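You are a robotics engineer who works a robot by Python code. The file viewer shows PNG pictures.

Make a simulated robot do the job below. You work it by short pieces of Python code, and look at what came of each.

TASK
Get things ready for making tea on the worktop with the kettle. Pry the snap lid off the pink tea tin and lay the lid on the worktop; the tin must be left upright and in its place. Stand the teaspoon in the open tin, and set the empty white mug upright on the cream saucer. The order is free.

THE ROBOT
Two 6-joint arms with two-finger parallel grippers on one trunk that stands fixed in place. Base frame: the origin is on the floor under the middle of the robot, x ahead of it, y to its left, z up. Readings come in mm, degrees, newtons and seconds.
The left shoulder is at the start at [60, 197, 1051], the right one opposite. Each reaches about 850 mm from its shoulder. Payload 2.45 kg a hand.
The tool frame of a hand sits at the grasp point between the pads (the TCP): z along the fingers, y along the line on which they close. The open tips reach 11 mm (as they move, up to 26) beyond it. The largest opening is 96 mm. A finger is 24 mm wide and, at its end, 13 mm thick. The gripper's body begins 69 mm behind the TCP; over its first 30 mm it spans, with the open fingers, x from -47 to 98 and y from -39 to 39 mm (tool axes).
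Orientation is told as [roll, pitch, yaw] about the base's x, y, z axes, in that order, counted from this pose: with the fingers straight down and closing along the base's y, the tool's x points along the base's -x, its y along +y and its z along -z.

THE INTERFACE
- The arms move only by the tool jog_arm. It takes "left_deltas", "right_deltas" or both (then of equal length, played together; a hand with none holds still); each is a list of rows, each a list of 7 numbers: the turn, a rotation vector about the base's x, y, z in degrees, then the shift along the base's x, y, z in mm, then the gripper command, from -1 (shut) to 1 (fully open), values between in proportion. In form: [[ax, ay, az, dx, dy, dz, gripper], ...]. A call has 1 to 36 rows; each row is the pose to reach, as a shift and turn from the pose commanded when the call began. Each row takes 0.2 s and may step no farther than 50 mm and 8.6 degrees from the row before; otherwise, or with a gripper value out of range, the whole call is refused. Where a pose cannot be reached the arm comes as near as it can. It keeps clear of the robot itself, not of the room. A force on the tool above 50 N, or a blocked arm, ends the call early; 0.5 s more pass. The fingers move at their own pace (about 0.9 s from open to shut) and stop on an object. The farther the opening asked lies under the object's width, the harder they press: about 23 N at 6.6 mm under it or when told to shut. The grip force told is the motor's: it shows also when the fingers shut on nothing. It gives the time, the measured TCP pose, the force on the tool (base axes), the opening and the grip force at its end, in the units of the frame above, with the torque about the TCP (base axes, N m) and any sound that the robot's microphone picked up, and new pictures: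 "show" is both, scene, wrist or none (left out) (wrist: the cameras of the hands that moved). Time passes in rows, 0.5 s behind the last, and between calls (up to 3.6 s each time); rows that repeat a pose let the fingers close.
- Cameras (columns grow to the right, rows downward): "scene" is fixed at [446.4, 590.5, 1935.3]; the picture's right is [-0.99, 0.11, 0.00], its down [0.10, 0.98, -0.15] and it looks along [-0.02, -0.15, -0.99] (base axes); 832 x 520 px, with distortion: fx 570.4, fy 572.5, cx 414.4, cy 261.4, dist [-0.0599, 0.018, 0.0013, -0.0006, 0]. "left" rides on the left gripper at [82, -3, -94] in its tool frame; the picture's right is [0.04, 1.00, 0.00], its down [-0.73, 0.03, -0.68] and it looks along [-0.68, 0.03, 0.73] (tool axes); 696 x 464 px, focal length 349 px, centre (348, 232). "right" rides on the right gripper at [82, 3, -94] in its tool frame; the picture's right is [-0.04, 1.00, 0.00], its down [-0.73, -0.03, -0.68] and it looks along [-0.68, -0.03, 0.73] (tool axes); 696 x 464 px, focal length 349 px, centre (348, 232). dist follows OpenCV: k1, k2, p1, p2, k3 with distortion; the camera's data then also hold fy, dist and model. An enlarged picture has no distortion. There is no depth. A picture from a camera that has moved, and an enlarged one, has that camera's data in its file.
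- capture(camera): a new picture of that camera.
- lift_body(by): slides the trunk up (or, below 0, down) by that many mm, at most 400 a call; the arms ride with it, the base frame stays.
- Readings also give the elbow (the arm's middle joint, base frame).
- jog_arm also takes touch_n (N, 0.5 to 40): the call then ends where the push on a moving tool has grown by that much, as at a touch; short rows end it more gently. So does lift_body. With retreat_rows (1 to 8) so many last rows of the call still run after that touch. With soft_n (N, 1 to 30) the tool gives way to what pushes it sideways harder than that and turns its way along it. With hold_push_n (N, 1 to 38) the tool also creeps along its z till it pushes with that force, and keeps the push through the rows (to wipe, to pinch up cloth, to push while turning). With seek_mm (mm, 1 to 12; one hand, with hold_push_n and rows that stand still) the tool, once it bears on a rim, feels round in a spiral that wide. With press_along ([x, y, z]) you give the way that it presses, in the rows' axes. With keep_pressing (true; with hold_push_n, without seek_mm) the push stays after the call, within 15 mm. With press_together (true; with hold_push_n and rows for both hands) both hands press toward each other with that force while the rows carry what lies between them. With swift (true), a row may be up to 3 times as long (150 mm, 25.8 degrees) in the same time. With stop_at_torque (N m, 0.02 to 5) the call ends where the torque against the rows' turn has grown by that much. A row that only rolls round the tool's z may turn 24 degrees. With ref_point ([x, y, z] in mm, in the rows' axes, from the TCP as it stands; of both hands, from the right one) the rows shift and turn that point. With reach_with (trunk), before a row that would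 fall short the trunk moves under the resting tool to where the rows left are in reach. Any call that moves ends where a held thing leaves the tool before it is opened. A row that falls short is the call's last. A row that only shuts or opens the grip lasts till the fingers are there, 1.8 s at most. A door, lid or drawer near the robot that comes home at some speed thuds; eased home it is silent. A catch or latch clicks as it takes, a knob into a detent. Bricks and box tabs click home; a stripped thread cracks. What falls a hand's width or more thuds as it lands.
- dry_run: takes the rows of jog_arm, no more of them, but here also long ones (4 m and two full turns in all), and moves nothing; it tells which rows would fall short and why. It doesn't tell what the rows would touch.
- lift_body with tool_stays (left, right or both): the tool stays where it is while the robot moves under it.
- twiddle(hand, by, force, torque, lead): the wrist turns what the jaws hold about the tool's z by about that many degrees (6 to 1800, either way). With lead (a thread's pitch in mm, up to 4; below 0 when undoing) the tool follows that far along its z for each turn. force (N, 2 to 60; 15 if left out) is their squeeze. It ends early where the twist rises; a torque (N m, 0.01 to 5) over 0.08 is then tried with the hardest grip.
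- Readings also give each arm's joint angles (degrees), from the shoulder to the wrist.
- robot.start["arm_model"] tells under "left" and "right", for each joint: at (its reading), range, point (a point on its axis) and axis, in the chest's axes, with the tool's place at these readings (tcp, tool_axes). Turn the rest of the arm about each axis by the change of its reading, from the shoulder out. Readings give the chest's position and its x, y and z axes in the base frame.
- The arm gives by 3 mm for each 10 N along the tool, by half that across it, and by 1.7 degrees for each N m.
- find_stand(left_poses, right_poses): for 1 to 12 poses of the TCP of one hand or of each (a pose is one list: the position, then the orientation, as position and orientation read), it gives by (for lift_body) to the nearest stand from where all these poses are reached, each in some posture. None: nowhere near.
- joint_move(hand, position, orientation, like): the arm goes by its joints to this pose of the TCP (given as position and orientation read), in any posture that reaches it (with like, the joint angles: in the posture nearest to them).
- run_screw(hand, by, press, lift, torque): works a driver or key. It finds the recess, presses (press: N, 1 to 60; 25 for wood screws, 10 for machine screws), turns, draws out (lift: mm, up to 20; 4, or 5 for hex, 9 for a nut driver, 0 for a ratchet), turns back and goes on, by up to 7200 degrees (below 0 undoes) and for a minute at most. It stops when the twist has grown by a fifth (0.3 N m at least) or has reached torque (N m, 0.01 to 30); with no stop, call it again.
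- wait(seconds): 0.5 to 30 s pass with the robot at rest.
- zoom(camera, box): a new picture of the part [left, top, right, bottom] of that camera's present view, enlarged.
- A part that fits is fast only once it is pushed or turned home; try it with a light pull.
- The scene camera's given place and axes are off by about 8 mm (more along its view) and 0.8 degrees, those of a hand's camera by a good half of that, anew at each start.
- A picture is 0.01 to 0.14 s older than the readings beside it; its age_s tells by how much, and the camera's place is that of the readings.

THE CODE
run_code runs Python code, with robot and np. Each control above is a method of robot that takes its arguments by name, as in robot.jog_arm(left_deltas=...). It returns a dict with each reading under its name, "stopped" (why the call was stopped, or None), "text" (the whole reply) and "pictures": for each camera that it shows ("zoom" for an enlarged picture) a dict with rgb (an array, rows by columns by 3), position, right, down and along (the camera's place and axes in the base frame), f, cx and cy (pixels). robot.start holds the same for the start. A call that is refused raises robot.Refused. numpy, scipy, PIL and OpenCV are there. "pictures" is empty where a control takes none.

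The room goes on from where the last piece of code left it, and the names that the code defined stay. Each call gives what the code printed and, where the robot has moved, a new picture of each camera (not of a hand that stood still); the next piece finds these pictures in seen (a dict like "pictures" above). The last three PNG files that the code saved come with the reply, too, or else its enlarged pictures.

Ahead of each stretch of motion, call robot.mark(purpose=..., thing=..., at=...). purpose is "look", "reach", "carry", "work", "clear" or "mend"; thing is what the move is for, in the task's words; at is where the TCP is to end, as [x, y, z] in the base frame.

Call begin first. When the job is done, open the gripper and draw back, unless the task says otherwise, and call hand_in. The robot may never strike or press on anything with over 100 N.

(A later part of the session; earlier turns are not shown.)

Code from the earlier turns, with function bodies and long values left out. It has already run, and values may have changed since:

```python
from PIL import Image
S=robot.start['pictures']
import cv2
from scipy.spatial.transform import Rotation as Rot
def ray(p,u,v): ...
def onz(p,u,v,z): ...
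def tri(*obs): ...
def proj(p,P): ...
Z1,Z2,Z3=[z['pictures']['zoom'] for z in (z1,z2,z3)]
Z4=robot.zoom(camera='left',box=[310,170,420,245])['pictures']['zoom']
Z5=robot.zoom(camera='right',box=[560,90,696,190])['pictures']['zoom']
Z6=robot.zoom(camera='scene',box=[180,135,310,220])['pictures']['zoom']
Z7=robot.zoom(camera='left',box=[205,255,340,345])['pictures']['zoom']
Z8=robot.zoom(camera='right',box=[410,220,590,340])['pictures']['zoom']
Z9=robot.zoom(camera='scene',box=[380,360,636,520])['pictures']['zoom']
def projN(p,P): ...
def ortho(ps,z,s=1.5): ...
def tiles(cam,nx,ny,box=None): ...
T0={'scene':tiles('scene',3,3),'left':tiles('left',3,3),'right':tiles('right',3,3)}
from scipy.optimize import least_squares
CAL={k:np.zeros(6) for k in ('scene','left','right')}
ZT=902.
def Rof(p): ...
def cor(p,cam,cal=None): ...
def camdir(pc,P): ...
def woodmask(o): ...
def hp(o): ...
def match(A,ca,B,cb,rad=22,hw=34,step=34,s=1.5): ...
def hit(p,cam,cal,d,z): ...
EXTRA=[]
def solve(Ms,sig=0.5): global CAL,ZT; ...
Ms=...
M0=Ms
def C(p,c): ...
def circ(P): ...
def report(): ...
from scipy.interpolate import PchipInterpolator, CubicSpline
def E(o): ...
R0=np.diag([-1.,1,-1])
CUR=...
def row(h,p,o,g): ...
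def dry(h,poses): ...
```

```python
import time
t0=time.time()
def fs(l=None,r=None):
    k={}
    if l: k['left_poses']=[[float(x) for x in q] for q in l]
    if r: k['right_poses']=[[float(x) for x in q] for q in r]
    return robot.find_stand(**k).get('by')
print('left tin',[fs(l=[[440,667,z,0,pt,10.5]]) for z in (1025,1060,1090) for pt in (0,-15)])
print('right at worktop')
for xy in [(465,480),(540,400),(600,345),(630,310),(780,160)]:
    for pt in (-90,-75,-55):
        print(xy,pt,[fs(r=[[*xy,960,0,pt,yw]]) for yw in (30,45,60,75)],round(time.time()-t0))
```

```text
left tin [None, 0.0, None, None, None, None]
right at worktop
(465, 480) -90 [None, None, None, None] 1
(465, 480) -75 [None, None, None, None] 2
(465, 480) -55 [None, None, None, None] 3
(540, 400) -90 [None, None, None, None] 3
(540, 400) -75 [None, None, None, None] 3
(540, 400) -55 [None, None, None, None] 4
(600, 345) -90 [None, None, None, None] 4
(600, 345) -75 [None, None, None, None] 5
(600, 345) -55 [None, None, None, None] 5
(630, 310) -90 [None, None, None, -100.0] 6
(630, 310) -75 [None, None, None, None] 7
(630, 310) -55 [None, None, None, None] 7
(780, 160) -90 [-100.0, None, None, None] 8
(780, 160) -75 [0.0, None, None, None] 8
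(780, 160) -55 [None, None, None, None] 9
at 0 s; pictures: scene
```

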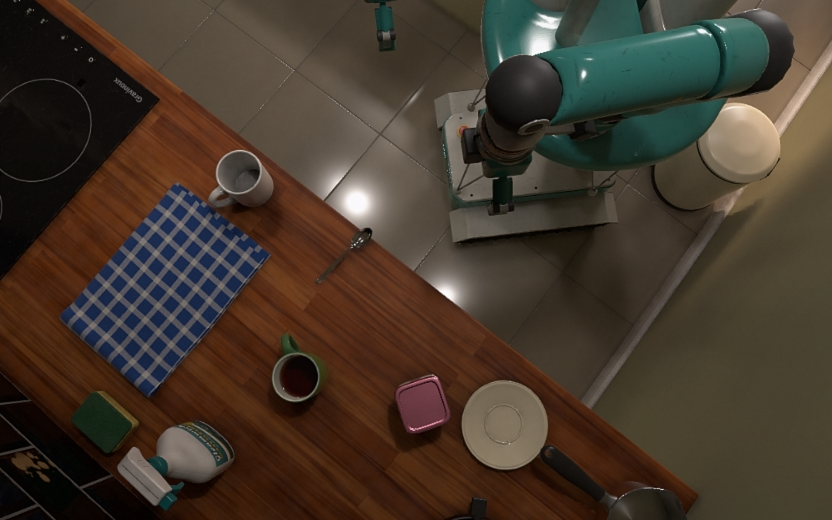

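```python
AM=robot.start['arm_model'];CH=np.array(robot.start['chest position'],float)
def fk(h,q,ch=None):
    m=AM[h];R=np.eye(3);t=np.zeros(3);pts=[]
    for i in range(7):
        a=np.array(m['axis'][i]);p=np.array(m['point'][i]);pts.append(R@p+t)
        if not a.any(): continue
        Ri=Rot.from_rotvec(a/np.linalg.norm(a)*np.radians(q[i]-m['at'][i])).as_matrix()
        t=R@(p-Ri@p)+t;R=R@Ri
    c=CH if ch is None else ch
    return R@np.array(m['tcp'])+t+c,R@np.array(m['tool_axes']).T,np.array(pts)+c
def ik(h,p,o,q0=None,dz=0):
    m=AM[h];idx=[0,1,3,4,5,6];q0=np.array(m['at'] if q0 is None else q0,float);rg=np.array(m['range'])[idx]
    Rt=E(o).as_matrix()@R0
    def f(x):
        q=np.zeros(7);q[idx]=x;P,R,_=fk(h,q,CH+[0,0,dz]);return np.r_[P-p,200*Rot.from_matrix(R@Rt.T).as_rotvec()]
    s=least_squares(f,np.clip(q0[idx],rg[:,0]+.01,rg[:,1]-.01),bounds=(rg[:,0],rg[:,1]));q=np.zeros(7);q[idx]=s.x
    return q.round(0),round(float(np.linalg.norm(s.fun)),1)
for z in (1025,1060):
    for pt in (0,-10,-20):
        print(z,pt,ik('left',[440,667,z],[0,pt,10.5]),ik('left',[440,667,z],[0,pt,10.5],dz=55))
for xy in [(465,480),(500,400),(600,345),(500,300),(550,250),(500,200),(500,100)]:
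    for z in (960,1020,1080):
        print(xy,z,[[fs(r=[[*xy,z,0,pt,yw]]) for yw in (45,60,75,90)] for pt in (-90,-70)])
```

```text
1025 0 (array([ 44.,  51.,   0.,  13., -15., 100., -39.]), 7.9) (array([ 46.,  50.,   0.,  25., -14.,  90., -37.]), 0.0)
1025 -10 (array([ 47.,  38.,   0.,  40.,  -7.,  80., -38.]), 0.0) (array([ 49.,  38.,   0.,  50.,  -7.,  69., -39.]), 0.0)
1025 -20 (array([ 50.,  29.,   0.,  57.,   1.,  63., -43.]), 0.0) (array([ 52.,  31.,   0.,  64.,   2.,  54., -45.]), 0.0)
1060 0 (array([ 43.,  48.,   0.,  13., -15., 101., -39.]), 16.0) (array([ 45.,  53.,   0.,  13., -14.,  99., -39.]), 3.8)
1060 -10 (array([ 46.,  40.,   0.,  28.,  -8.,  89., -39.]), 0.0) (array([ 48.,  37.,   0.,  44.,  -7.,  75., -38.]), 0.0)
1060 -20 (array([ 49.,  29.,   0.,  51.,   0.,  70., -42.]), 0.0) (array([ 51.,  30.,   0.,  60.,   1.,  60., -44.]), 0.0)
(465, 480) 960 [[None, None, None, None], [None, None, None, None]]
(465, 480) 1020 [[None, None, None, None], [None, None, None, None]]
(465, 480) 1080 [[None, None, None, None], [None, None, None, None]]
(500, 400) 960 [[None, None, None, None], [None, None, None, None]]
(500, 400) 1020 [[None, None, None, None], [None, None, None, None]]
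(500, 400) 1080 [[None, None, None, None], [None, None, None, None]]
(600, 345) 960 [[None, None, None, None], [None, None, None, None]]
(600, 345) 1020 [[None, None, None, None], [None, None, None, None]]
(600, 345) 1080 [[None, None, None, None], [None, None, None, None]]
(500, 300) 960 [[None, None, -100.0, -100.0], [None, None, -200.0, 0.0]]
(500, 300) 1020 [[None, None, 0.0, 0.0], [None, None, -100.0, 0.0]]
(500, 300) 1080 [[None, None, 0.0, 0.0], [None, None, 0.0, 0.0]]
(550, 250) 960 [[-300.0, 0.0, 0.0, -100.0], [None, 0.0, 0.0, 0.0]]
(550, 250) 1020 [[-200.0, 0.0, 0.0, 0.0], [None, 0.0, 0.0, 0.0]]
(550, 250) 1080 [[-200.0, 0.0, 0.0, 0.0], [None, 0.0, 0.0, 0.0]]
(500, 200) 960 [[-100.0, 0.0, 0.0, 0.0], [0.0, 0.0, 0.0, 0.0]]
(500, 200) 1020 [[0.0, 0.0, 0.0, 0.0], [0.0, 0.0, 0.0, 0.0]]
(500, 200) 1080 [[0.0, 0.0, 0.0, 0.0], [0.0, 0.0, 0.0, 0.0]]
(500, 100) 960 [[0.0, 0.0, 0.0, 0.0], [0.0, 0.0, 0.0, 0.0]]
(500, 100) 1020 [[0.0, 0.0, 0.0, 0.0], [0.0, 0.0, 0.0, 0.0]]
(500, 100) 1080 [[0.0, 0.0, 0.0, 0.0], [0.0, 0.0, 0.0, 0.0]]
at 0 s; pictures: scene
```

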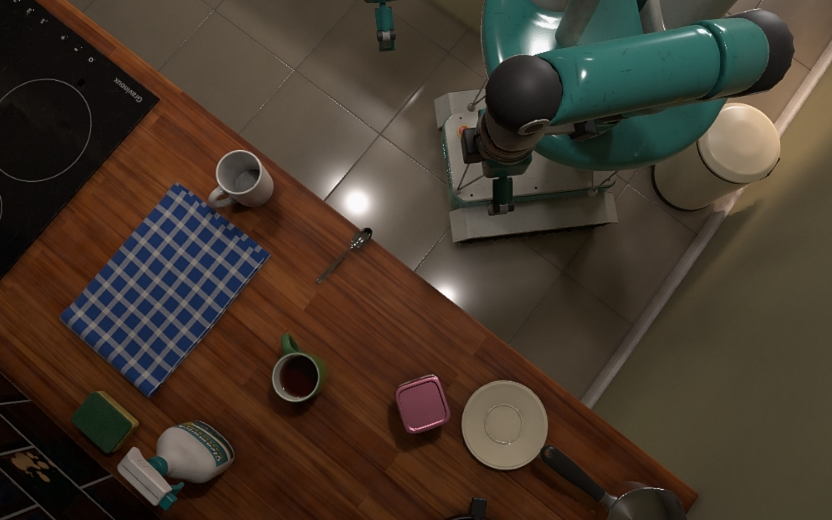

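```python
def zax(o): return E(o).apply([0,0,-1.])
for xy in [(620,330),(640,310),(660,290),(680,270)]:
  for pt in (-80,-70):
    for yw in (45,55,65,75):
        p=np.array([*xy,965.]);o=[0,pt,yw]
        print(xy,pt,yw,dry('right',[(p-100*zax(o),o),(p,o)])[:150])
print(dry('left',[([670,247,1050],[0,-30,0]),([706,247,984],[0,-30,0]),([700,250,1030],[0,-30,0]),([340,560,1030],[0,-30,-5]),([303,726,1030],[0,-30,-10]),([303,726,990],[0,-30,-10])]))
# finger geometry from the left camera
pl=C(S['left'],'l');P0=np.array(robot.start['left_position'])
def onx(p,u,v,x):
    o,d=ray(p,u,v);return (o+d*(x-o[0])/d[0]-P0).round(1)
print([onx(pl,u,v,P0[0]-17) for u,v in [(78,275),(108,270),(597,295),(566,284)]],[onx(pl,u,v,P0[0]-12) for u,v in [(207,175),(148,262),(475,186),(530,275)]])
```

```text
(620, 330) -80 45 right hand would fall short: row 1, 2 (row 1: the arm would meet the robot's body; short by 127.0 mm and 42.0 degrees; no clear posture reaches the la
(620, 330) -80 55 right hand would fall short: row 1, 2 (row 1: joint 4 at its end (1 is at the shoulder); short by 71.0 mm and 25.0 degrees; no clear posture reaches t
(620, 330) -80 65 right hand would fall short: row 2 (row 2: the arm would meet the robot's body; short by 31.0 mm and 0.0 degrees; no clear posture reaches the last po
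(620, 330) -80 75 right hand would fall short: row 2 (row 2: the arm would meet the robot's body; short by 14.0 mm and 0.0 degrees; no clear posture reaches the last po
(620, 330) -70 45 right hand would fall short: row 1, 2 (row 1: the arm would meet the robot's body; short by 153.0 mm and 46.0 degrees; no clear posture reaches the la
(620, 330) -70 55 right hand would fall short: row 1, 2 (row 1: the arm can't take that pose from this posture; short by 69.0 mm and 22.0 degrees; no clear posture reac
(620, 330) -70 65 right hand would fall short: row 1, 2 (row 1: the arm can't take that pose from this posture; short by 71.0 mm and 24.0 degrees; no clear posture reac
(620, 330) -70 75 right hand would fall short: row 2 (row 2: the arm would meet the robot's body; short by 24.0 mm and 0.0 degrees; no clear posture reaches the last po
(640, 310) -80 45 right hand would fall short: row 1, 2 (row 1: the arm would meet the robot's body; short by 64.0 mm and 21.0 degrees; no clear posture reaches the las
(640, 310) -80 55 right hand would fall short: row 1, 2 (row 1: joint 4 at its end (1 is at the shoulder); short by 75.0 mm and 26.0 degrees; no clear posture reaches t
(640, 310) -80 65 right hand would fall short: row 1, 2 (row 1: the arm can't take that pose from this posture; short by 103.0 mm and 37.0 degrees; no clear posture rea
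(640, 310) -80 75 every row is in reach
(640, 310) -70 45 right hand would fall short: row 1, 2 (row 1: the arm would meet the robot's body; short by 95.0 mm and 28.0 degrees; no clear posture reaches the las
(640, 310) -70 55 right hand would fall short: row 1, 2 (row 1: the arm can't take that pose from this posture; short by 70.0 mm and 23.0 degrees; no clear posture reac
(640, 310) -70 65 right hand would fall short: row 2 (row 2: the arm would meet the robot's body; short by 16.0 mm and 0.0 degrees; no clear posture reaches the last po
(640, 310) -70 75 right hand would fall short: row 2 (row 2: the arm would meet the robot's body; short by 7.0 mm and 0.0 degrees; no clear posture reaches the last pos
(660, 290) -80 45 right hand would fall short: row 1, 2 (row 1: joint 4 at its end (1 is at the shoulder); short by 50.0 mm and 17.0 degrees; no clear posture reaches t
(660, 290) -80 55 right hand would fall short: row 1, 2 (row 1: the arm can't take that pose from this posture; short by 97.0 mm and 34.0 degrees; no clear posture reac
(660, 290) -80 65 right hand would fall short: row 1, 2 (row 1: the arm can't take that pose from this posture; short by 105.0 mm and 37.0 degrees; another posture of t
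(660, 290) -80 75 every row is in reach
(660, 290) -70 45 right hand would fall short: row 1, 2 (row 1: joint 4 at its end (1 is at the shoulder); short by 26.0 mm and 9.0 degrees; no clear posture reaches th
(660, 290) -70 55 right hand would fall short: row 1, 2 (row 1: the arm can't take that pose from this posture; short by 69.0 mm and 22.0 degrees; no clear posture reac
(660, 290) -70 65 every row is in reach
(660, 290) -70 75 every row is in reach
(680, 270) -80 45 right hand would fall short: row 1, 2 (row 1: joint 4 at its end (1 is at the shoulder); short by 57.0 mm and 19.0 degrees; no clear posture reaches t
(680, 270) -80 55 right hand would fall short: row 1, 2 (row 1: the arm can't take that pose from this posture; short by 98.0 mm and 34.0 degrees; another posture of th
(680, 270) -80 65 right hand would fall short: row 1 (row 1: the arm can't take that pose from this posture; short by 101.0 mm and 35.0 degrees; another posture of the 
(680, 270) -80 75 every row is in reach
(680, 270) -70 45 right hand would fall short: row 1, 2 (row 1: joint 4 at its end (1 is at the shoulder); short by 33.0 mm and 10.0 degrees; no clear posture reaches t
(680, 270) -70 55 every row is in reach
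(680, 270) -70 65 every row is in reach
(680, 270) -70 75 every row is in reach
every row is in reach
[array([-17. , -66.5,  41.1]), array([-17. , -60.3,  39.3]), array([-17. ,  60.9,  42.3]), array([-17. ,  54.5,  39.1])] [array([-12. , -52.2, -10.7]), array([-12. , -55.4,  31.8]), array([-12. ,  45.8, -10.5]), array([-12. ,  49.9,  32.1])]
at 0 s; pictures: scene
```

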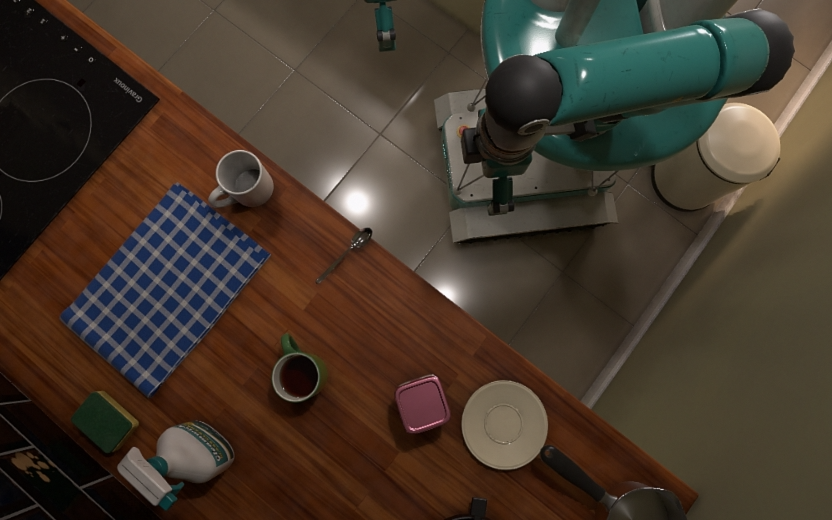

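```python
F={}
for c in ('left','right'):
    F[c]=[robot.zoom(camera=c,box=b)['pictures']['zoom'] for b in ([30,160,290,333],[400,155,660,328])]
    im=np.concatenate([p['rgb'] for p in F[c]],1)
    Image.fromarray((255*(im/255.)**0.55).astype(np.uint8)).save(f'f_{c}.png')
```

```text
at 0 s; pictures: f_left.png, f_right.png
```

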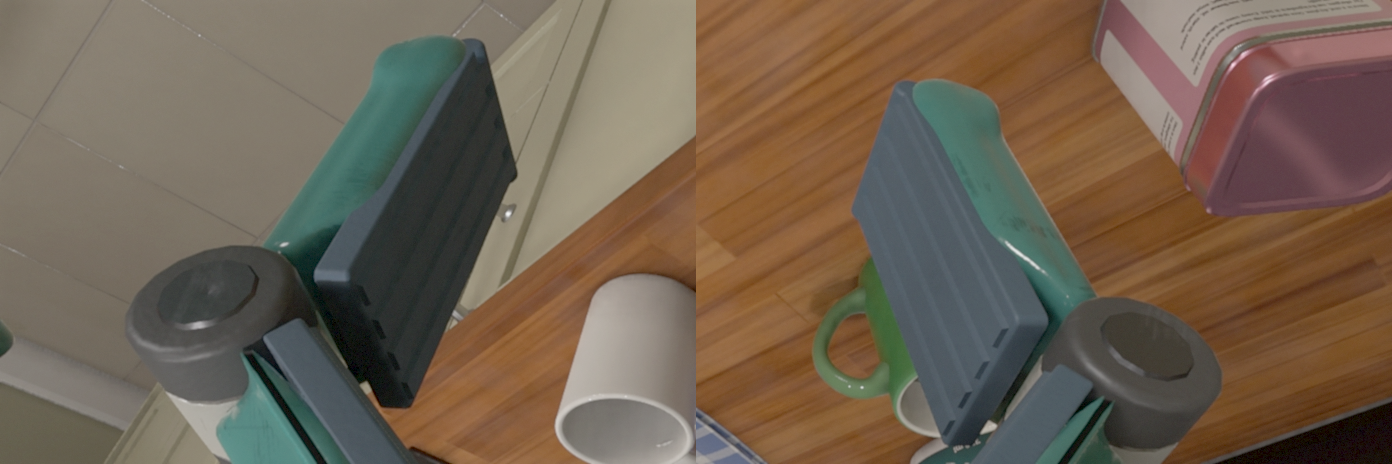

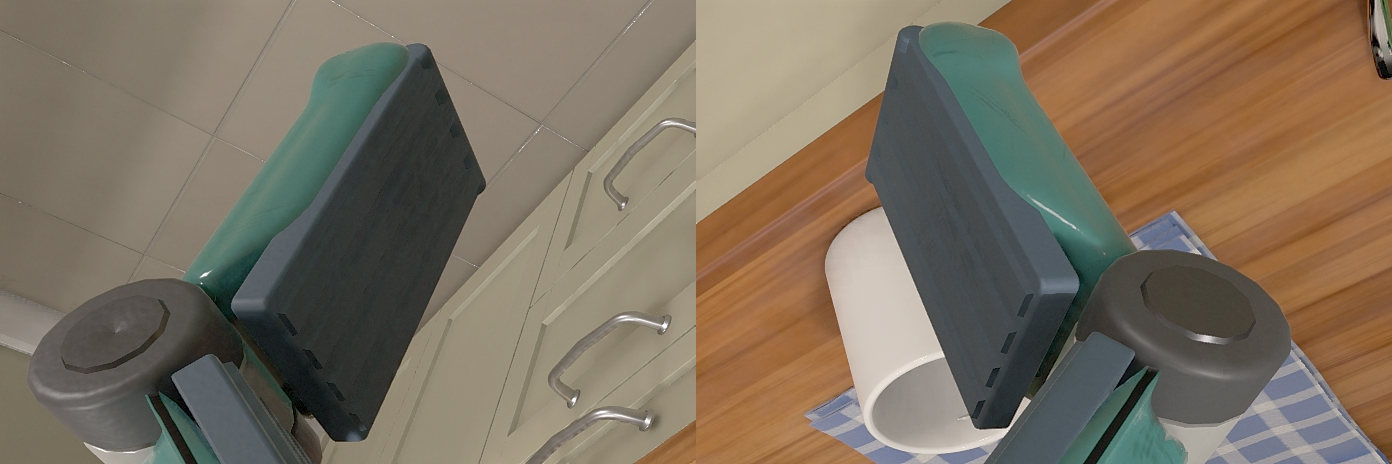

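```python
FP={'left':[[(482,43),(517,176),(363,295),(379,329),(393,360),(406,390),(208,294)],[(897,84),(852,212),(1000,337),(982,370),(965,400),(949,428),(1146,344)]],
    'right':[[(427,46),(486,187),(288,324),(312,359),(335,392),(355,421),(115,333)],[(901,29),(866,178),(1025,305),(1008,342),(992,377),(978,410),(1198,304)]]}
FG=np.array([11.5,48.5,10.7,5.5,48.5,-32,17,57,-39.])
def fing(cal,g):
    a,yt,zt,d,yb,zb,kx,ky,kz=g;r=[]
    for h in FP:
        R=E(robot.start[h+'_orientation']).as_matrix()@R0
        T=S[h]['position']-R@np.array([82,-3 if h=='left' else 3,-94.]);T=(T+np.array(robot.start[h+'_position']))/2
        for i,s in enumerate((-1,1)):
            P=np.array([[a,s*yt,zt],[-a,s*yt,zt]]+[[k*d,s*yb,zb] for k in (1.5,.5,-.5,-1.5)]+[[kx,s*ky,kz]])@R.T+T
            u,v=projN(cor(F[h][i],h,cal),P);r.append(((np.c_[u+696*i,v]-FP[h][i])/1.5).ravel())
    r.append([(a-11.5)/.6,(yt-48.6)/.5,(zt-10.7)/.6,(yb-48.4)/.4])
    return np.concatenate(r)
def solve(Ms,sig=0.5):
    global CAL,ZT,FG
    def un(x): return {'scene':x[:6],'left':x[6:12],'right':x[12:18]},x[18]
    def rm(M,cal,z):
        e=(hit(M['A'],M['ca'],cal,M['da'],z)-hit(M['B'],M['cb'],cal,M['db'],z))[:,:2]
        return np.einsum('nij,nj->ni',M['W'],e)
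    def f(x):
        cal,z=un(x);r=[]
        for M in Ms:
            e=rm(M,cal,z)/sig;n=np.linalg.norm(e,axis=1,keepdims=True)+1e-9
            r.append((e/n*np.sqrt(np.log1p(n*n))).ravel())
        r+= [cal['scene']/[.5,.5,.5,5,5,9],cal['left']/[.3,.3,.3,3,3,4],cal['right']/[.3,.3,.3,3,3,4],fing(cal,x[19:])]
        for ex in EXTRA: r.append(np.ravel(ex(cal,z)))
        return np.concatenate(r)
    s=least_squares(f,np.r_[CAL['scene'],CAL['left'],CAL['right'],ZT,FG],x_scale='jac')
    CAL,ZT=un(s.x);FG=s.x[19:];sd=np.sqrt(np.diag(np.linalg.inv(s.jac.T@s.jac)))
    print({k:v.round(2) for k,v in CAL.items()},round(ZT,1),FG.round(1),'fing rms',fing(CAL,FG).std().round(2));print('sd',sd[:19].round(2))
    for M in Ms: print(M['ca'],M['cb'],len(M['da']),np.median(np.linalg.norm(rm(M,CAL,ZT),axis=1)).round(2))
solve(M0);report()
```

```text
{'scene': array([ 0.23,  0.36,  0.77, -2.09, -4.74, -1.68]), 'left': array([ 0.14,  0.21, -0.27,  1.38, -0.85, -1.58]), 'right': array([-0.15,  0.12,  0.25,  5.11,  0.02,  8.39])} 908.7 [ 12.   47.9  10.6   5.5  48.9 -30.8  12.6  60.8 -34.9] fing rms 0.49
sd [0.17 0.2  0.06 3.26 2.73 2.93 0.07 0.1  0.04 0.23 0.44 0.91 0.09 0.07
 0.03 0.17 0.45 0.86 1.42]
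scene left 81 0.06
scene right 38 0.1
left right 22 0.1
spoon end (array([606. , 443.5, 911. ]), [1.1, 0.0, 1.2])
neck (array([532.9, 386.1, 922.6]), [1.1, 0.5, 1.4])
tip (array([495.3, 357.4, 922. ]), [1.9, 0.7, 1.6])
mug rim c (array([ 706.7,  250.6, 1001.9]), [0.4, 0.4])
998.9 (array([707.3, 249.6]), np.float64(79.8), np.float64(0.2)) (array([713.4, 249.5]), np.float64(81.3), np.float64(0.5))
1001.9 (array([706.5, 250.7]), np.float64(79.6), np.float64(0.2)) (array([708.7, 250.6]), np.float64(80.6), np.float64(0.5))
1004.9 (array([705.7, 251.8]), np.float64(79.3), np.float64(0.2)) (array([704. , 251.7]), np.float64(79.8), np.float64(0.5))
mug base (array([706.1, 251.1]), np.float64(75.5), np.float64(0.1))
mug handle tip [770.49913358 290.72391776 968.67587519]
lid (array([ 479.2,  643.1, 1024.6]), [0.1, 0.1]) (array([ 414.6,  630.4, 1024.1]), [1.2, 1.2]) (array([ 403. ,  698.2, 1022.5]), [0.2, 0.2]) (array([ 466.9,  708.9, 1026.4]), [0.3, 0.3])
1015 [array([446.7, 632.7]), array([405. , 663.5]), array([432.7, 707.1]), array([477.8, 678.7])] [array([451.5, 642.4]), array([409.5, 670.3]), array([442.2, 718.9]), array([486.7, 692. ])]
1020 [array([446.7, 632.5]), array([405.2, 663.1]), array([432.8, 706.4]), array([477.6, 678.2])] [array([447.8, 637.5]), array([406.4, 665. ]), array([438.6, 712.8]), array([482.3, 686.4])]
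1025 [array([446.7, 632.2]), array([405.4, 662.7]), array([432.9, 705.8]), array([477.4, 677.7])] [array([444. , 632.7]), array([403.3, 659.8]), array([435. , 706.7]), array([477.9, 680.7])]
1030 [array([446.7, 632. ]), array([405.7, 662.3]), array([433. , 705.1]), array([477.3, 677.2])] [array([440.2, 627.9]), array([400.2, 654.5]), array([431.3, 700.5]), array([473.5, 675.1])]
tin base [array([477.2, 642.9, 908.7]), array([424.2, 630.9, 908.7]), array([411.8, 638. , 908.7]), array([400.9, 692.4, 908.7])]
saucer (array([303.5, 729.3]), np.float64(149.8), np.float64(0.1)) (array([303.6, 729.5]), np.float64(68.2), np.float64(0.0))
pan handle [261.54299217 770.72833311 988.67587519] kettle [365.10176321 840.64495014 938.67587519] [ 379.21032891  797.29015836 1108.67587519]
green [639.45970054 604.11439547 998.67587519] [654.3964209  533.62278403 968.67587519]
edge [619.25186769 254.87672871 908.67587519] [162.65544879 710.20752534 908.67587519]
cloth [array([686., 380., 909.]), array([923., 609., 909.]), array([850., 224., 909.])]
spray [815.60155633 701.0515892  988.67587519]
wall floor [-121.30759335  833.99467857    0.        ] [-1.25081618e+03 -2.74932593e+02 -2.27373675e-13]
at 0 s; pictures: none, as the robot has not moved
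```

```python
def plan(h,wps,vmm=42.,vdeg=7.5,n=None):
    c=CUR[h];W=np.array([[0,0,0,0,0,0,c['g']]]+[row(h,*w) for w in wps])
    d=np.maximum(np.linalg.norm(np.diff(W[:,3:6],axis=0),axis=1)/vmm,np.linalg.norm(np.diff(W[:,:3],axis=0),axis=1)/vdeg)+1e-3
    s=np.r_[0,np.cumsum(d)];sp=PchipInterpolator(s,W);ss=np.linspace(0,s[-1],600);Q=sp(ss)
    L=np.r_[0,np.cumsum(np.maximum(np.linalg.norm(np.diff(Q[:,3:6],axis=0),axis=1)/vmm,np.linalg.norm(np.diff(Q[:,:3],axis=0),axis=1)/vdeg)+1e-9)]
    def prof(n): k=np.arange(n);return np.minimum(1,np.minimum((k+.8)/2.5,(n-k-.4)/2.5))
    if n is None:
        n=2
        while prof(n).sum()<L[-1]: n+=1
    u=np.cumsum(prof(n));u=u/u[-1]*L[-1]
    rows=sp(np.interp(u,L,ss));rows[:,6]=np.clip(rows[:,6],-1,1)
    return rows
LAST=robot.start
def show(r,hs):
    print('t',r['t'],'stopped',r['stopped'],'chest',r['chest position'],{k:v for k,v in r.items() if 'sound' in k or 'heard' in k})
    for h in hs: print(h,r[h+'_position'],r[h+'_orientation'],'F',r[h+'_wrist_force'],'M',r[h+'_moment'],'w',r[h+'_gripper_width'],r[h+'_finger_force'],r[h+'_joint angles'])
def play(rows,**kw):
    global LAST
    r=robot.jog_arm(**{h+'_deltas':np.array(v).tolist() for h,v in rows.items()},**kw);LAST=r
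    for h,v in rows.items():
        e=np.array(v[-1]);c=CUR[h]
        if r['stopped'] or 'soft_n' in kw or 'hold_push_n' in kw:
            c['p']=np.array(r[h+'_position'],float);c['o']=np.array(r[h+'_orientation'],float)
        else:
            c['p']=c['p']+e[3:6];c['o']=(Rot.from_rotvec(np.radians(e[:3]))*E(c['o'])).as_euler('xyz',degrees=True)
        c['g']=float(e[6])
    show(r,rows);return r
def go(left=None,right=None,vmm=42.,vdeg=7.5,test=False,**kw):
    w={h:v for h,v in (('left',left),('right',right)) if v}
    n=max(len(plan(h,v,vmm,vdeg)) for h,v in w.items());rows={h:plan(h,v,vmm,vdeg,n) for h,v in w.items()}
    t=robot.dry_run(**{h+'_deltas':v.tolist() for h,v in rows.items()})['text']
    print(n,'rows:',t)
    if test or 'fall short' in t: return None
    return play(rows,**kw)
def grip(h,g): return play({h:[[0,0,0,0,0,0,g]]})
def G(w): return w/48-1
oM=[0,-30,0];pM=np.array([706.5,251,980])
robot.mark(purpose='reach',thing='empty white mug',at=pM.tolist())
r=go(left=[(pM-170*zax(oM)+[-30,8,0],[0,-27,0],1),(pM-70*zax(oM),oM,1)])
print(r['text'])
```

```text
13 rows: every row is in reach
t 3.6 stopped None chest [0.2, -0.1, 1049.4] {}
left [670.0, 250.7, 1041.6] [0.1, -29.9, -0.1] F [-0.1, -0.1, -0.1] M [0.0, 0.0, -0.02] w 96.1 0.0 [-1.5, 34.7, 0.0, 75.3, -27.5, 42.4, 12.0]
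t: 3.6
left_position: [670.0, 250.7, 1041.6]
left_orientation: [0.1, -29.9, -0.1]
left_wrist_force: [-0.1, -0.1, -0.1]
left_moment: [0.0, 0.0, -0.02]
left_gripper_width: 96.1
left_finger_force: 0.0
left_joint angles: [-1.5, 34.7, 0.0, 75.3, -27.5, 42.4, 12.0]
left_elbow: [280.7, 277.5, 1294.3]
right_position: [432.0, 79.6, 1156.8]
right_orientation: [0.1, 0.1, 0.1]
right_wrist_force: [0.0, 0.3, -0.7]
right_moment: [-0.02, 0.02, -0.02]
right_gripper_width: 96.0
right_finger_force: 0.0
right_joint angles: [-45.2, 39.4, 0.0, 62.2, -14.0, 92.8, 46.2]
right_elbow: [229.6, -119.0, 1329.8]
left joints allow a turn about the tool's z of: [180.0, -160.0]
trunk travel left (down, up): [-526.0, 64.0]
chest position: [0.2, -0.1, 1049.4]
chest axes: [[1.0, 0.0003, -0.0006], [-0.0003, 1.0, 0.0], [0.0006, 0.0, 1.0]]
at 4 s; pictures: scene, left
```

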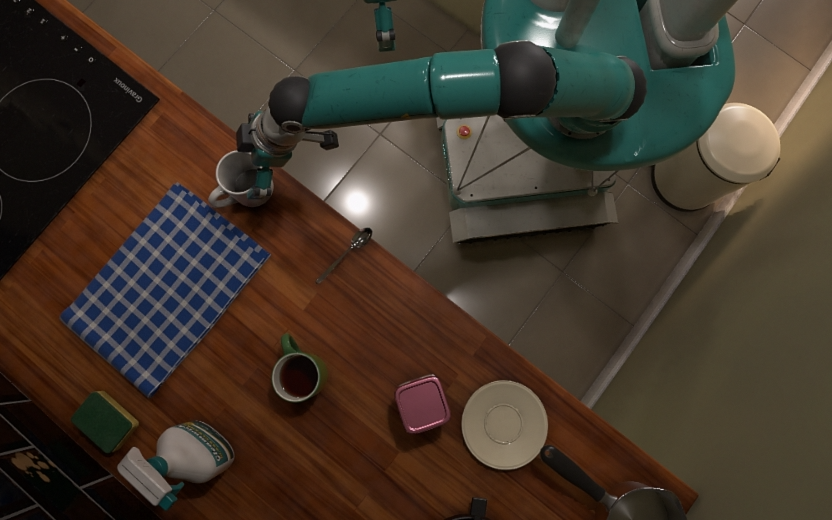

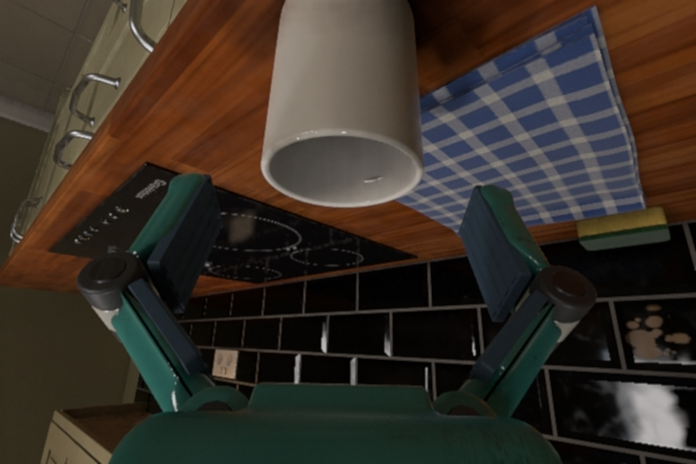

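```python
def ring(c,r,z): a=np.linspace(0,2*np.pi,60);return np.c_[c[0]+r*np.cos(a),c[1]+r*np.sin(a),np.full(60,z)]
def rsq(c,w,yaw,z,rc=11):
    P=[]
    for k in range(4):
        for a in np.linspace(0,90,7):
            P.append(E([0,0,90*k]).apply([w/2-rc+rc*np.cos(np.radians(a)),w/2-rc+rc*np.sin(np.radians(a)),0]))
        for t in np.linspace(w/2-rc,-w/2+rc,12)[1:-1]: P.append(E([0,0,90*k]).apply([t,w/2,0]))
    return E([0,0,yaw]).apply(P)+[c[0],c[1],z]
def overlay(p,cam,curves,name,s=2,gam=.65):
    im=cv2.resize((255*(p['rgb']/255.)**gam).astype(np.uint8),None,fx=s,fy=s,interpolation=cv2.INTER_CUBIC);q=cor(p,cam)
    for cu in curves:
        u,v=projN(q,np.array(cu,float))
        for a,b in zip(u,v):
            if abs(a)<5000 and abs(b)<5000: cv2.circle(im,(int(round(a*s)),int(round(b*s))),1,(0,255,0),-1)
    Image.fromarray(im).save(name)
overlay(seen['left'],'left',[ring(pM,40,1001.5),ring(pM,38,911)],'ov.png')
T1=tiles('left',3,2,[0,0,696,280])
```

```text
at 4 s; pictures: ov.png
```

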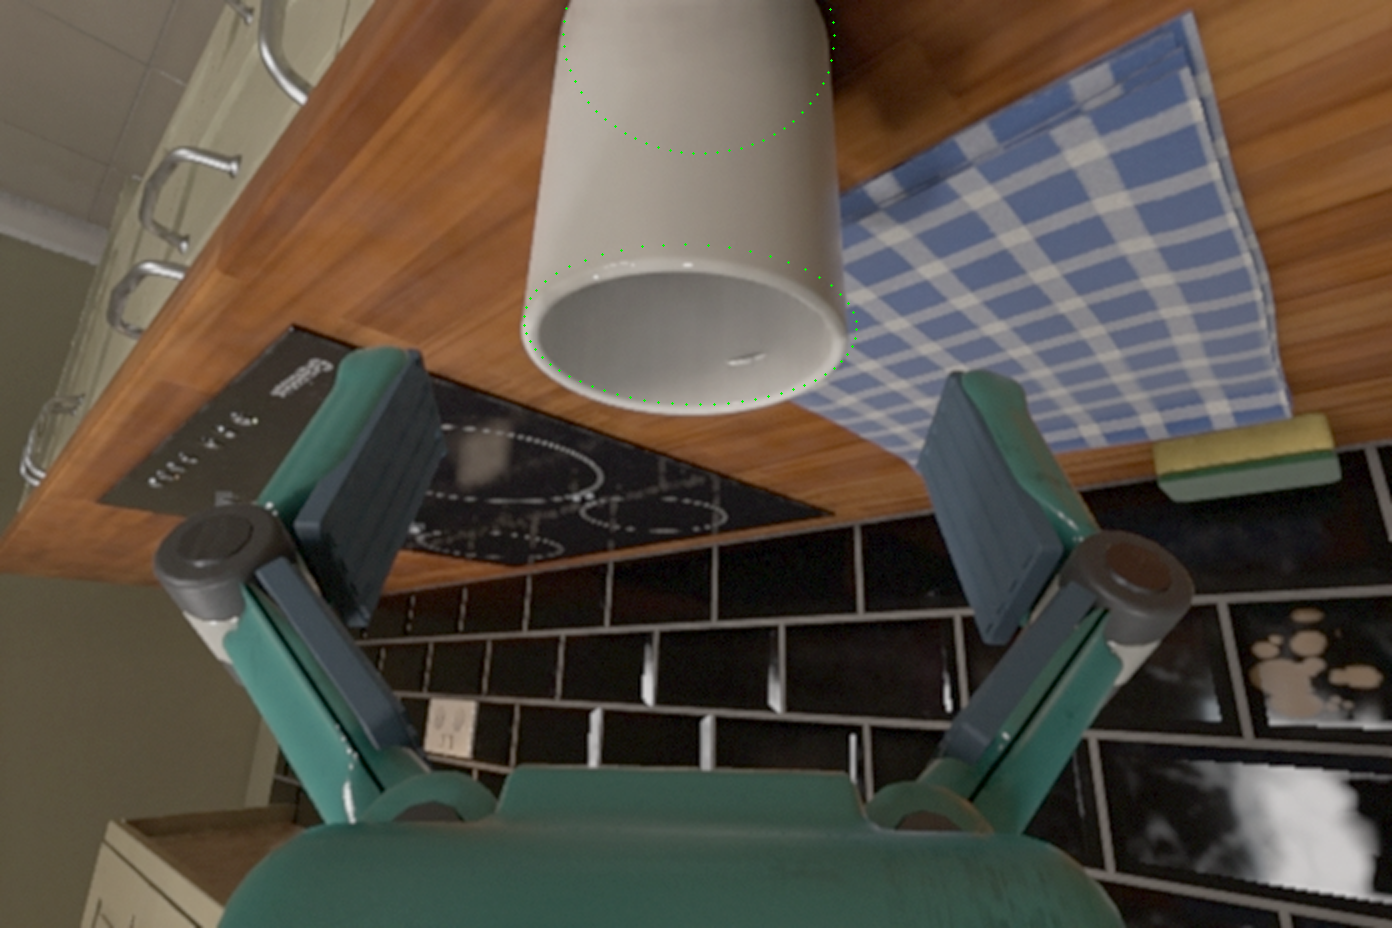

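```python
m=match(T0['scene'],'scene',T1,'left',12,hw=26,step=26)
MS=M0+([m] if m else [])
solve(MS)
q=C(seen['left'],'l')
for z in (1001,1003,1005): print(z,circ([onz(q,u/2,v/2,z) for u,v in [(521,322),(680,257),(850,340),(700,415),(580,388),(800,391)]]))
pM=np.array([708.,250,979])
r=go(left=[(pM,oM,1)],vmm=25)
if not r['stopped']: r=grip('left',-1)
```

```text
{'scene': array([ 0.25,  0.26,  0.76, -0.01, -5.25, -3.14]), 'left': array([ 0.05,  0.16, -0.26,  1.52, -0.71, -2.99]), 'right': array([-0.25,  0.08,  0.28,  5.24,  0.18,  7.08])} 910.6 [ 12.1  48.3  10.2   5.6  49.3 -31.5  12.7  61.3 -35.6] fing rms 0.56
sd [0.15 0.19 0.04 3.08 2.56 2.13 0.05 0.07 0.03 0.18 0.43 0.64 0.07 0.07
 0.03 0.15 0.44 0.61 1.07]
scene left 81 0.06
scene right 38 0.13
left right 22 0.13
scene left 8 0.23
1001 (array([713.8, 250.2]), np.float64(83.3), np.float64(2.4))
1003 (array([709.8, 250.1]), np.float64(81.2), np.float64(2.4))
1005 (array([705.8, 250.1]), np.float64(79.2), np.float64(2.3))
5 rows: every row is in reach
t 5.1 stopped None chest [0.2, -0.1, 1049.4] {}
left [709.4, 248.5, 978.1] [0.1, -29.8, -0.1] F [-0.7, 0.3, 0.3] M [0.01, -0.02, 0.02] w 96.1 0.0 [0.7, 45.0, 0.0, 68.1, -27.8, 38.7, 11.4]
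t 6.3 stopped None chest [0.5, -0.1, 1049.4] {}
left [709.2, 248.4, 978.0] [0.1, -29.9, -0.1] F [-0.3, -0.7, -0.7] M [-0.02, 0.01, -0.03] w 77.7 23.2 [0.7, 44.8, 0.0, 68.3, -27.9, 38.6, 11.4]
at 6 s; pictures: scene, left
```

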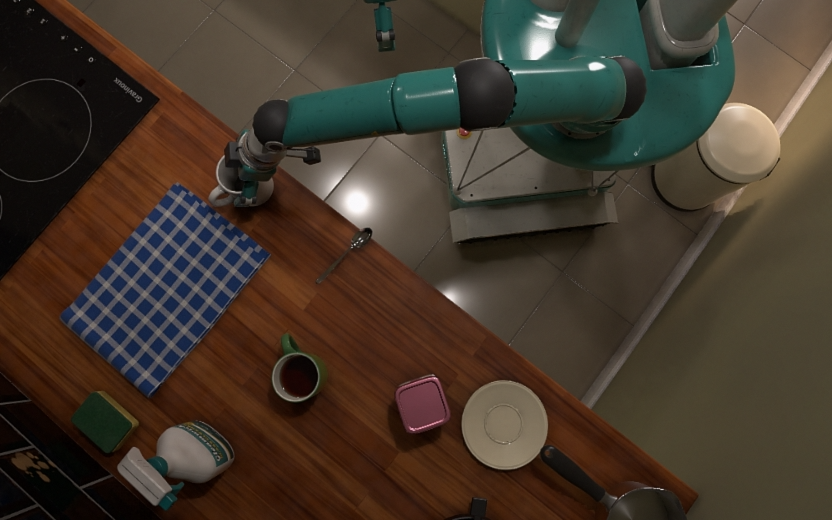

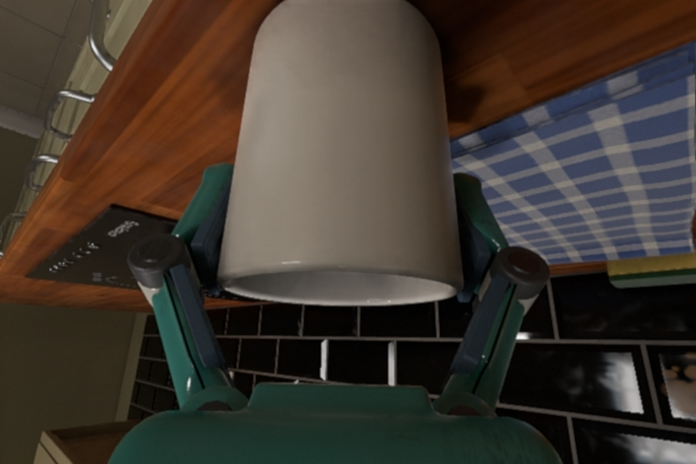

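```python
z9=C(Z9,'s');cs=circ([onz(z9,u,v,ZT+7) for u,v in [(336,204),(398,140),(460,204),(398,268)]])[0];print(cs)
mugpic=seen['left']
oS=[0,-30,-10];pS=np.array([cs[0]+1,cs[1],986.])
robot.mark(purpose='carry',thing='empty white mug',at=pS.tolist())
r=go(left=[([700,258,1015],oM,-1),([520,420,1032],[0,-30,-3],-1),([325,575,1030],[0,-30,-8],-1),([303,690,1018],oS,-1),([pS[0],pS[1],1002],oS,-1)],vmm=38)
```

```text
[303.3 728.7]
21 rows: every row is in reach
t 11.0 stopped None chest [0.1, 0.2, 1049.4] {}
left [305.1, 727.5, 1002.6] [-0.4, -29.8, -10.0] F [0.7, -0.7, -3.4] M [-0.01, 0.02, 0.01] w 77.7 22.7 [73.9, 31.3, 0.0, 54.1, 25.4, 74.3, -91.7]
at 11 s; pictures: scene, left
```

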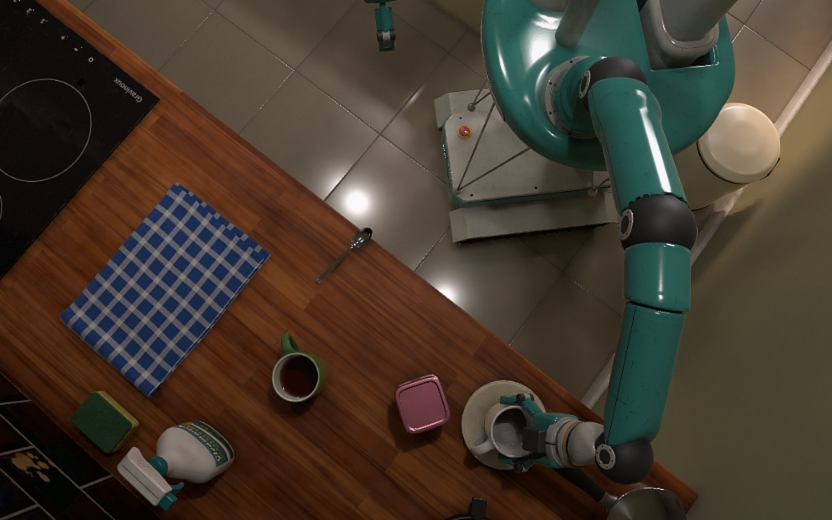

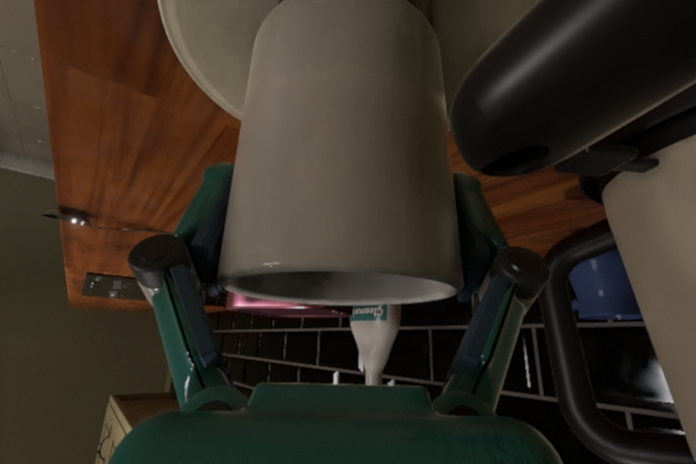

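```python
print('pan handle hole',tri((C(Z9,'s'),541,300),(C(seen['left'],'l'),514,159)))
zz=robot.zoom(camera='scene',box=[430,365,630,490])['pictures']['zoom']
P=np.array(LAST['left_position']);mc=P[:2]+[-1.5,0.3]
cur=[ring(mc,40,P[2]+26),ring(cs,75,ZT+18),ring(cs,34,ZT+7)]
overlay(zz,'scene',cur,'ov1.png',s=1.5);overlay(seen['left'],'left',cur,'ov2.png')
print(seen['left']['position'])
T2=tiles('left',1,2,[0,0,300,300])
```

```text
pan handle hole (array([ 252.2,  770.3, 1008.6]), [0.1, 0.1])
[ 189.   744.9 1044.2]
at 11 s; pictures: ov1.png, ov2.png
```

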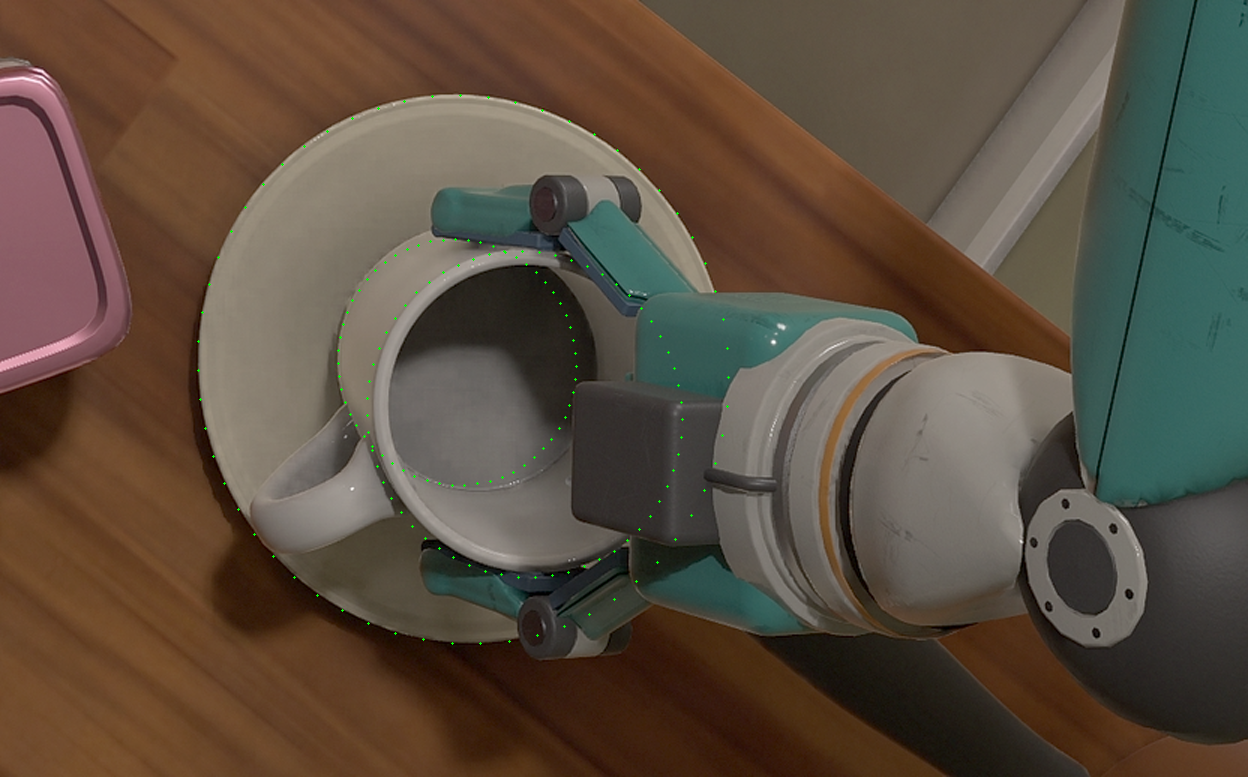

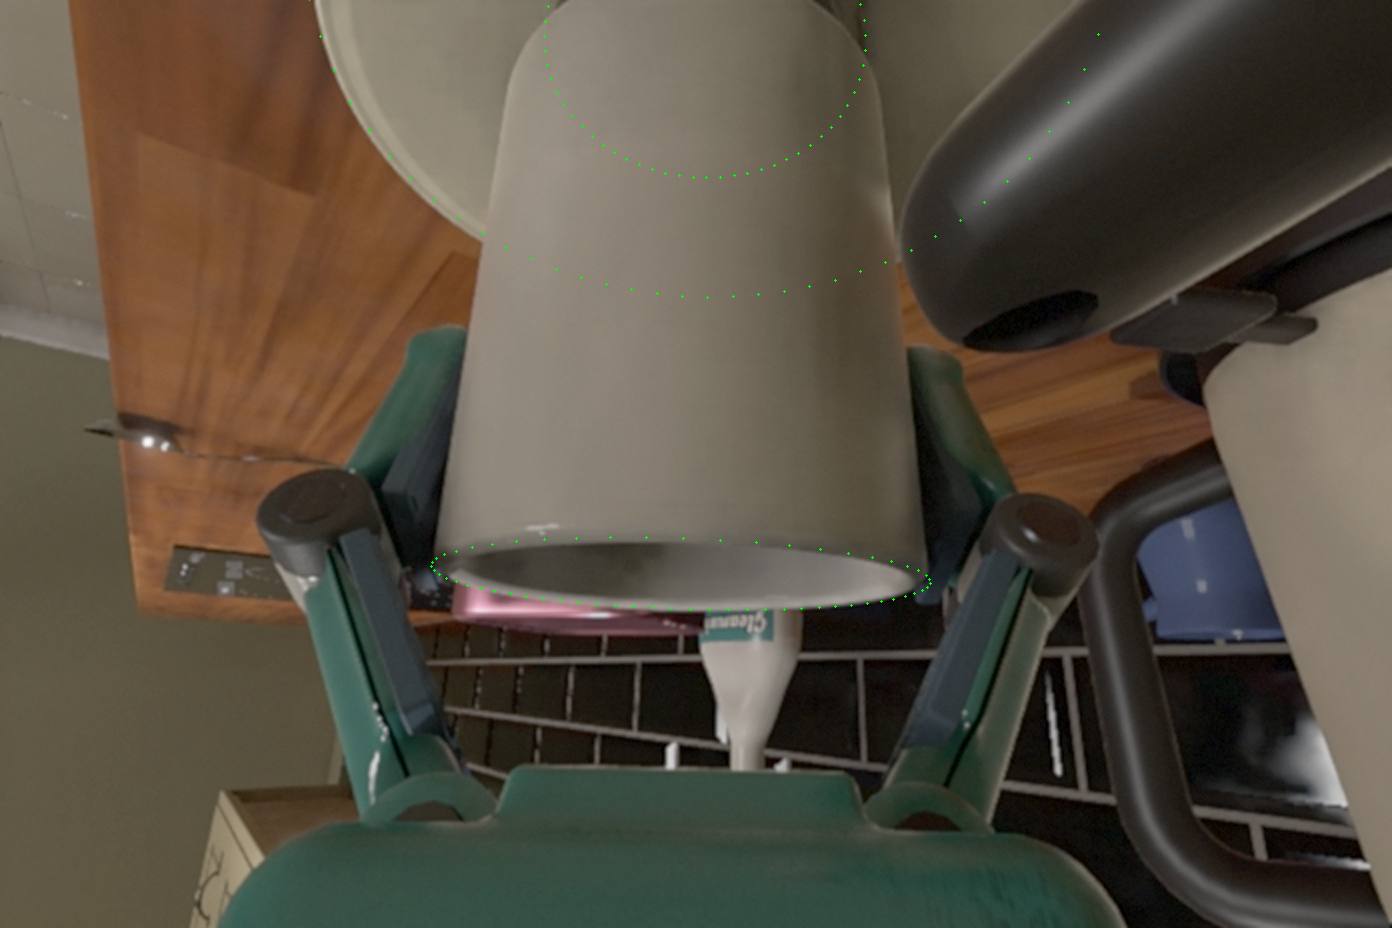

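```python
r=play({'left':[[0,0,0,0,0.5,-d,-1] for d in (5,10,13,15.5,17.5,19.5,21.5,23.5,25.5)]},touch_n=2.5)
print(r['text'])
```

```text
t 12.8 stopped stopped in row 7 (left hand): the force on the tool changed by as much as was asked; the commanded pose now lies on the row's line, as far along as the tool got chest [0.0, 0.1, 1049.4] {}
left [304.8, 729.6, 985.3] [-0.2, -29.9, -10.0] F [-0.2, -0.6, -1.6] M [0.03, 0.03, -0.03] w 77.7 22.6 [74.2, 32.4, 0.0, 55.4, 25.8, 72.3, -93.2]
t: 12.8
left_position: [304.8, 729.6, 985.3]
left_orientation: [-0.2, -29.9, -10.0]
left_wrist_force: [-0.2, -0.6, -1.6]
left_moment: [0.03, 0.03, -0.03]
left_gripper_width: 77.7
left_finger_force: 22.6
left_joint angles: [74.2, 32.4, 0.0, 55.4, 25.8, 72.3, -93.2]
left_elbow: [116.5, 475.1, 1230.1]
right_position: [430.4, 80.4, 1157.8]
right_orientation: [0.1, 0.1, 0.1]
right_wrist_force: [-1.1, -0.1, 0.0]
right_moment: [-0.01, -0.03, 0.05]
right_gripper_width: 96.0
right_finger_force: 0.1
right_joint angles: [-45.2, 39.3, 0.0, 62.3, -14.0, 92.9, 46.2]
right_elbow: [227.6, -118.9, 1332.8]
left joints allow a turn about the tool's z of: [80.0, -260.0]
trunk travel left (down, up): [-526.0, 64.0]
chest position: [0.0, 0.1, 1049.4]
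chest axes: [[1.0, 0.0, -0.0005], [0.0, 1.0, -0.0002], [0.0005, 0.0002, 1.0]]
stopped in row 7 (left hand): the force on the tool changed by as much as was asked; the commanded pose now lies on the row's line, as far along as the tool got
at 13 s; pictures: scene, left
```

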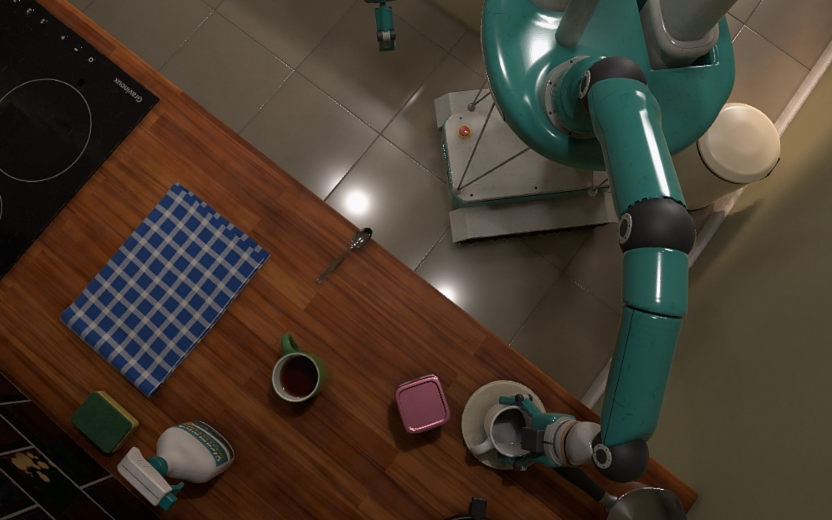

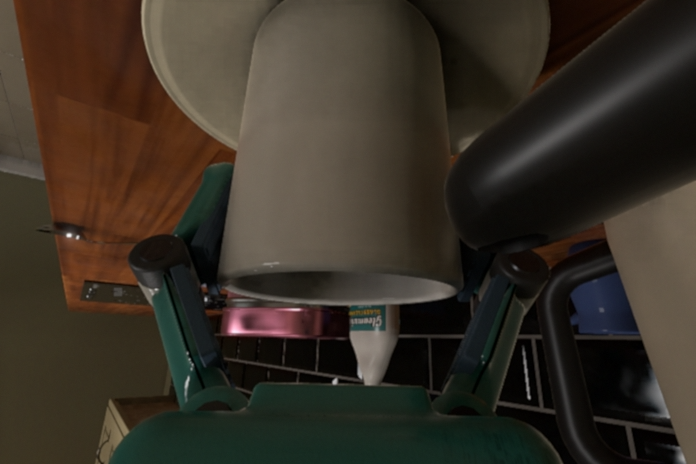

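```python
Zs=robot.zoom(camera='left',box=[205,270,365,377])['pictures']['zoom']
cT=np.array([441.,669.5]);yT=10.5
overlay(Zs,'left',[rsq(cT,74.5,yT,1025),rsq(cT,74.5,yT,1010)],'ov1.png')
robot.mark(purpose='clear',thing='empty white mug',at=[305,727,1045])
r=grip('left',1)
oT=[0,-12,yT]
r=go(left=[([305,727,1042],oS,1)],vmm=35)
robot.mark(purpose='reach',thing='snap lid of the pink tea tin',at=[439,669,1031])
r=go(left=[([360,700,1064],[0,-24,-2],1),([433,668,1062],[0,-13,yT],1)],vmm=35)
```

```text
t 13.6 stopped None chest [-0.1, 0.0, 1049.4] {}
left [303.2, 728.3, 986.2] [-0.2, -29.9, -10.0] F [0.5, 0.0, -0.3] M [-0.02, 0.0, -0.02] w 95.9 0.0 [74.2, 32.2, 0.0, 55.8, 25.8, 72.0, -93.2]
4 rows: every row is in reach
t 15.3 stopped None chest [0.0, 0.0, 1049.4] {}
left [303.7, 726.0, 1042.1] [-0.3, -29.9, -9.9] F [0.8, -0.5, 0.8] M [0.01, -0.03, 0.0] w 95.9 0.0 [73.3, 30.4, 0.0, 48.0, 24.5, 80.4, -88.1]
7 rows: every row is in reach
t 17.4 stopped None chest [0.1, -0.2, 1049.4] {}
left [431.7, 667.5, 1062.9] [0.1, -13.2, 10.5] F [0.7, 0.1, 0.4] M [-0.01, -0.02, 0.01] w 95.9 0.0 [47.7, 33.6, 0.0, 40.3, -5.0, 80.7, -39.8]
at 17 s; pictures: scene, left, ov1.png
```

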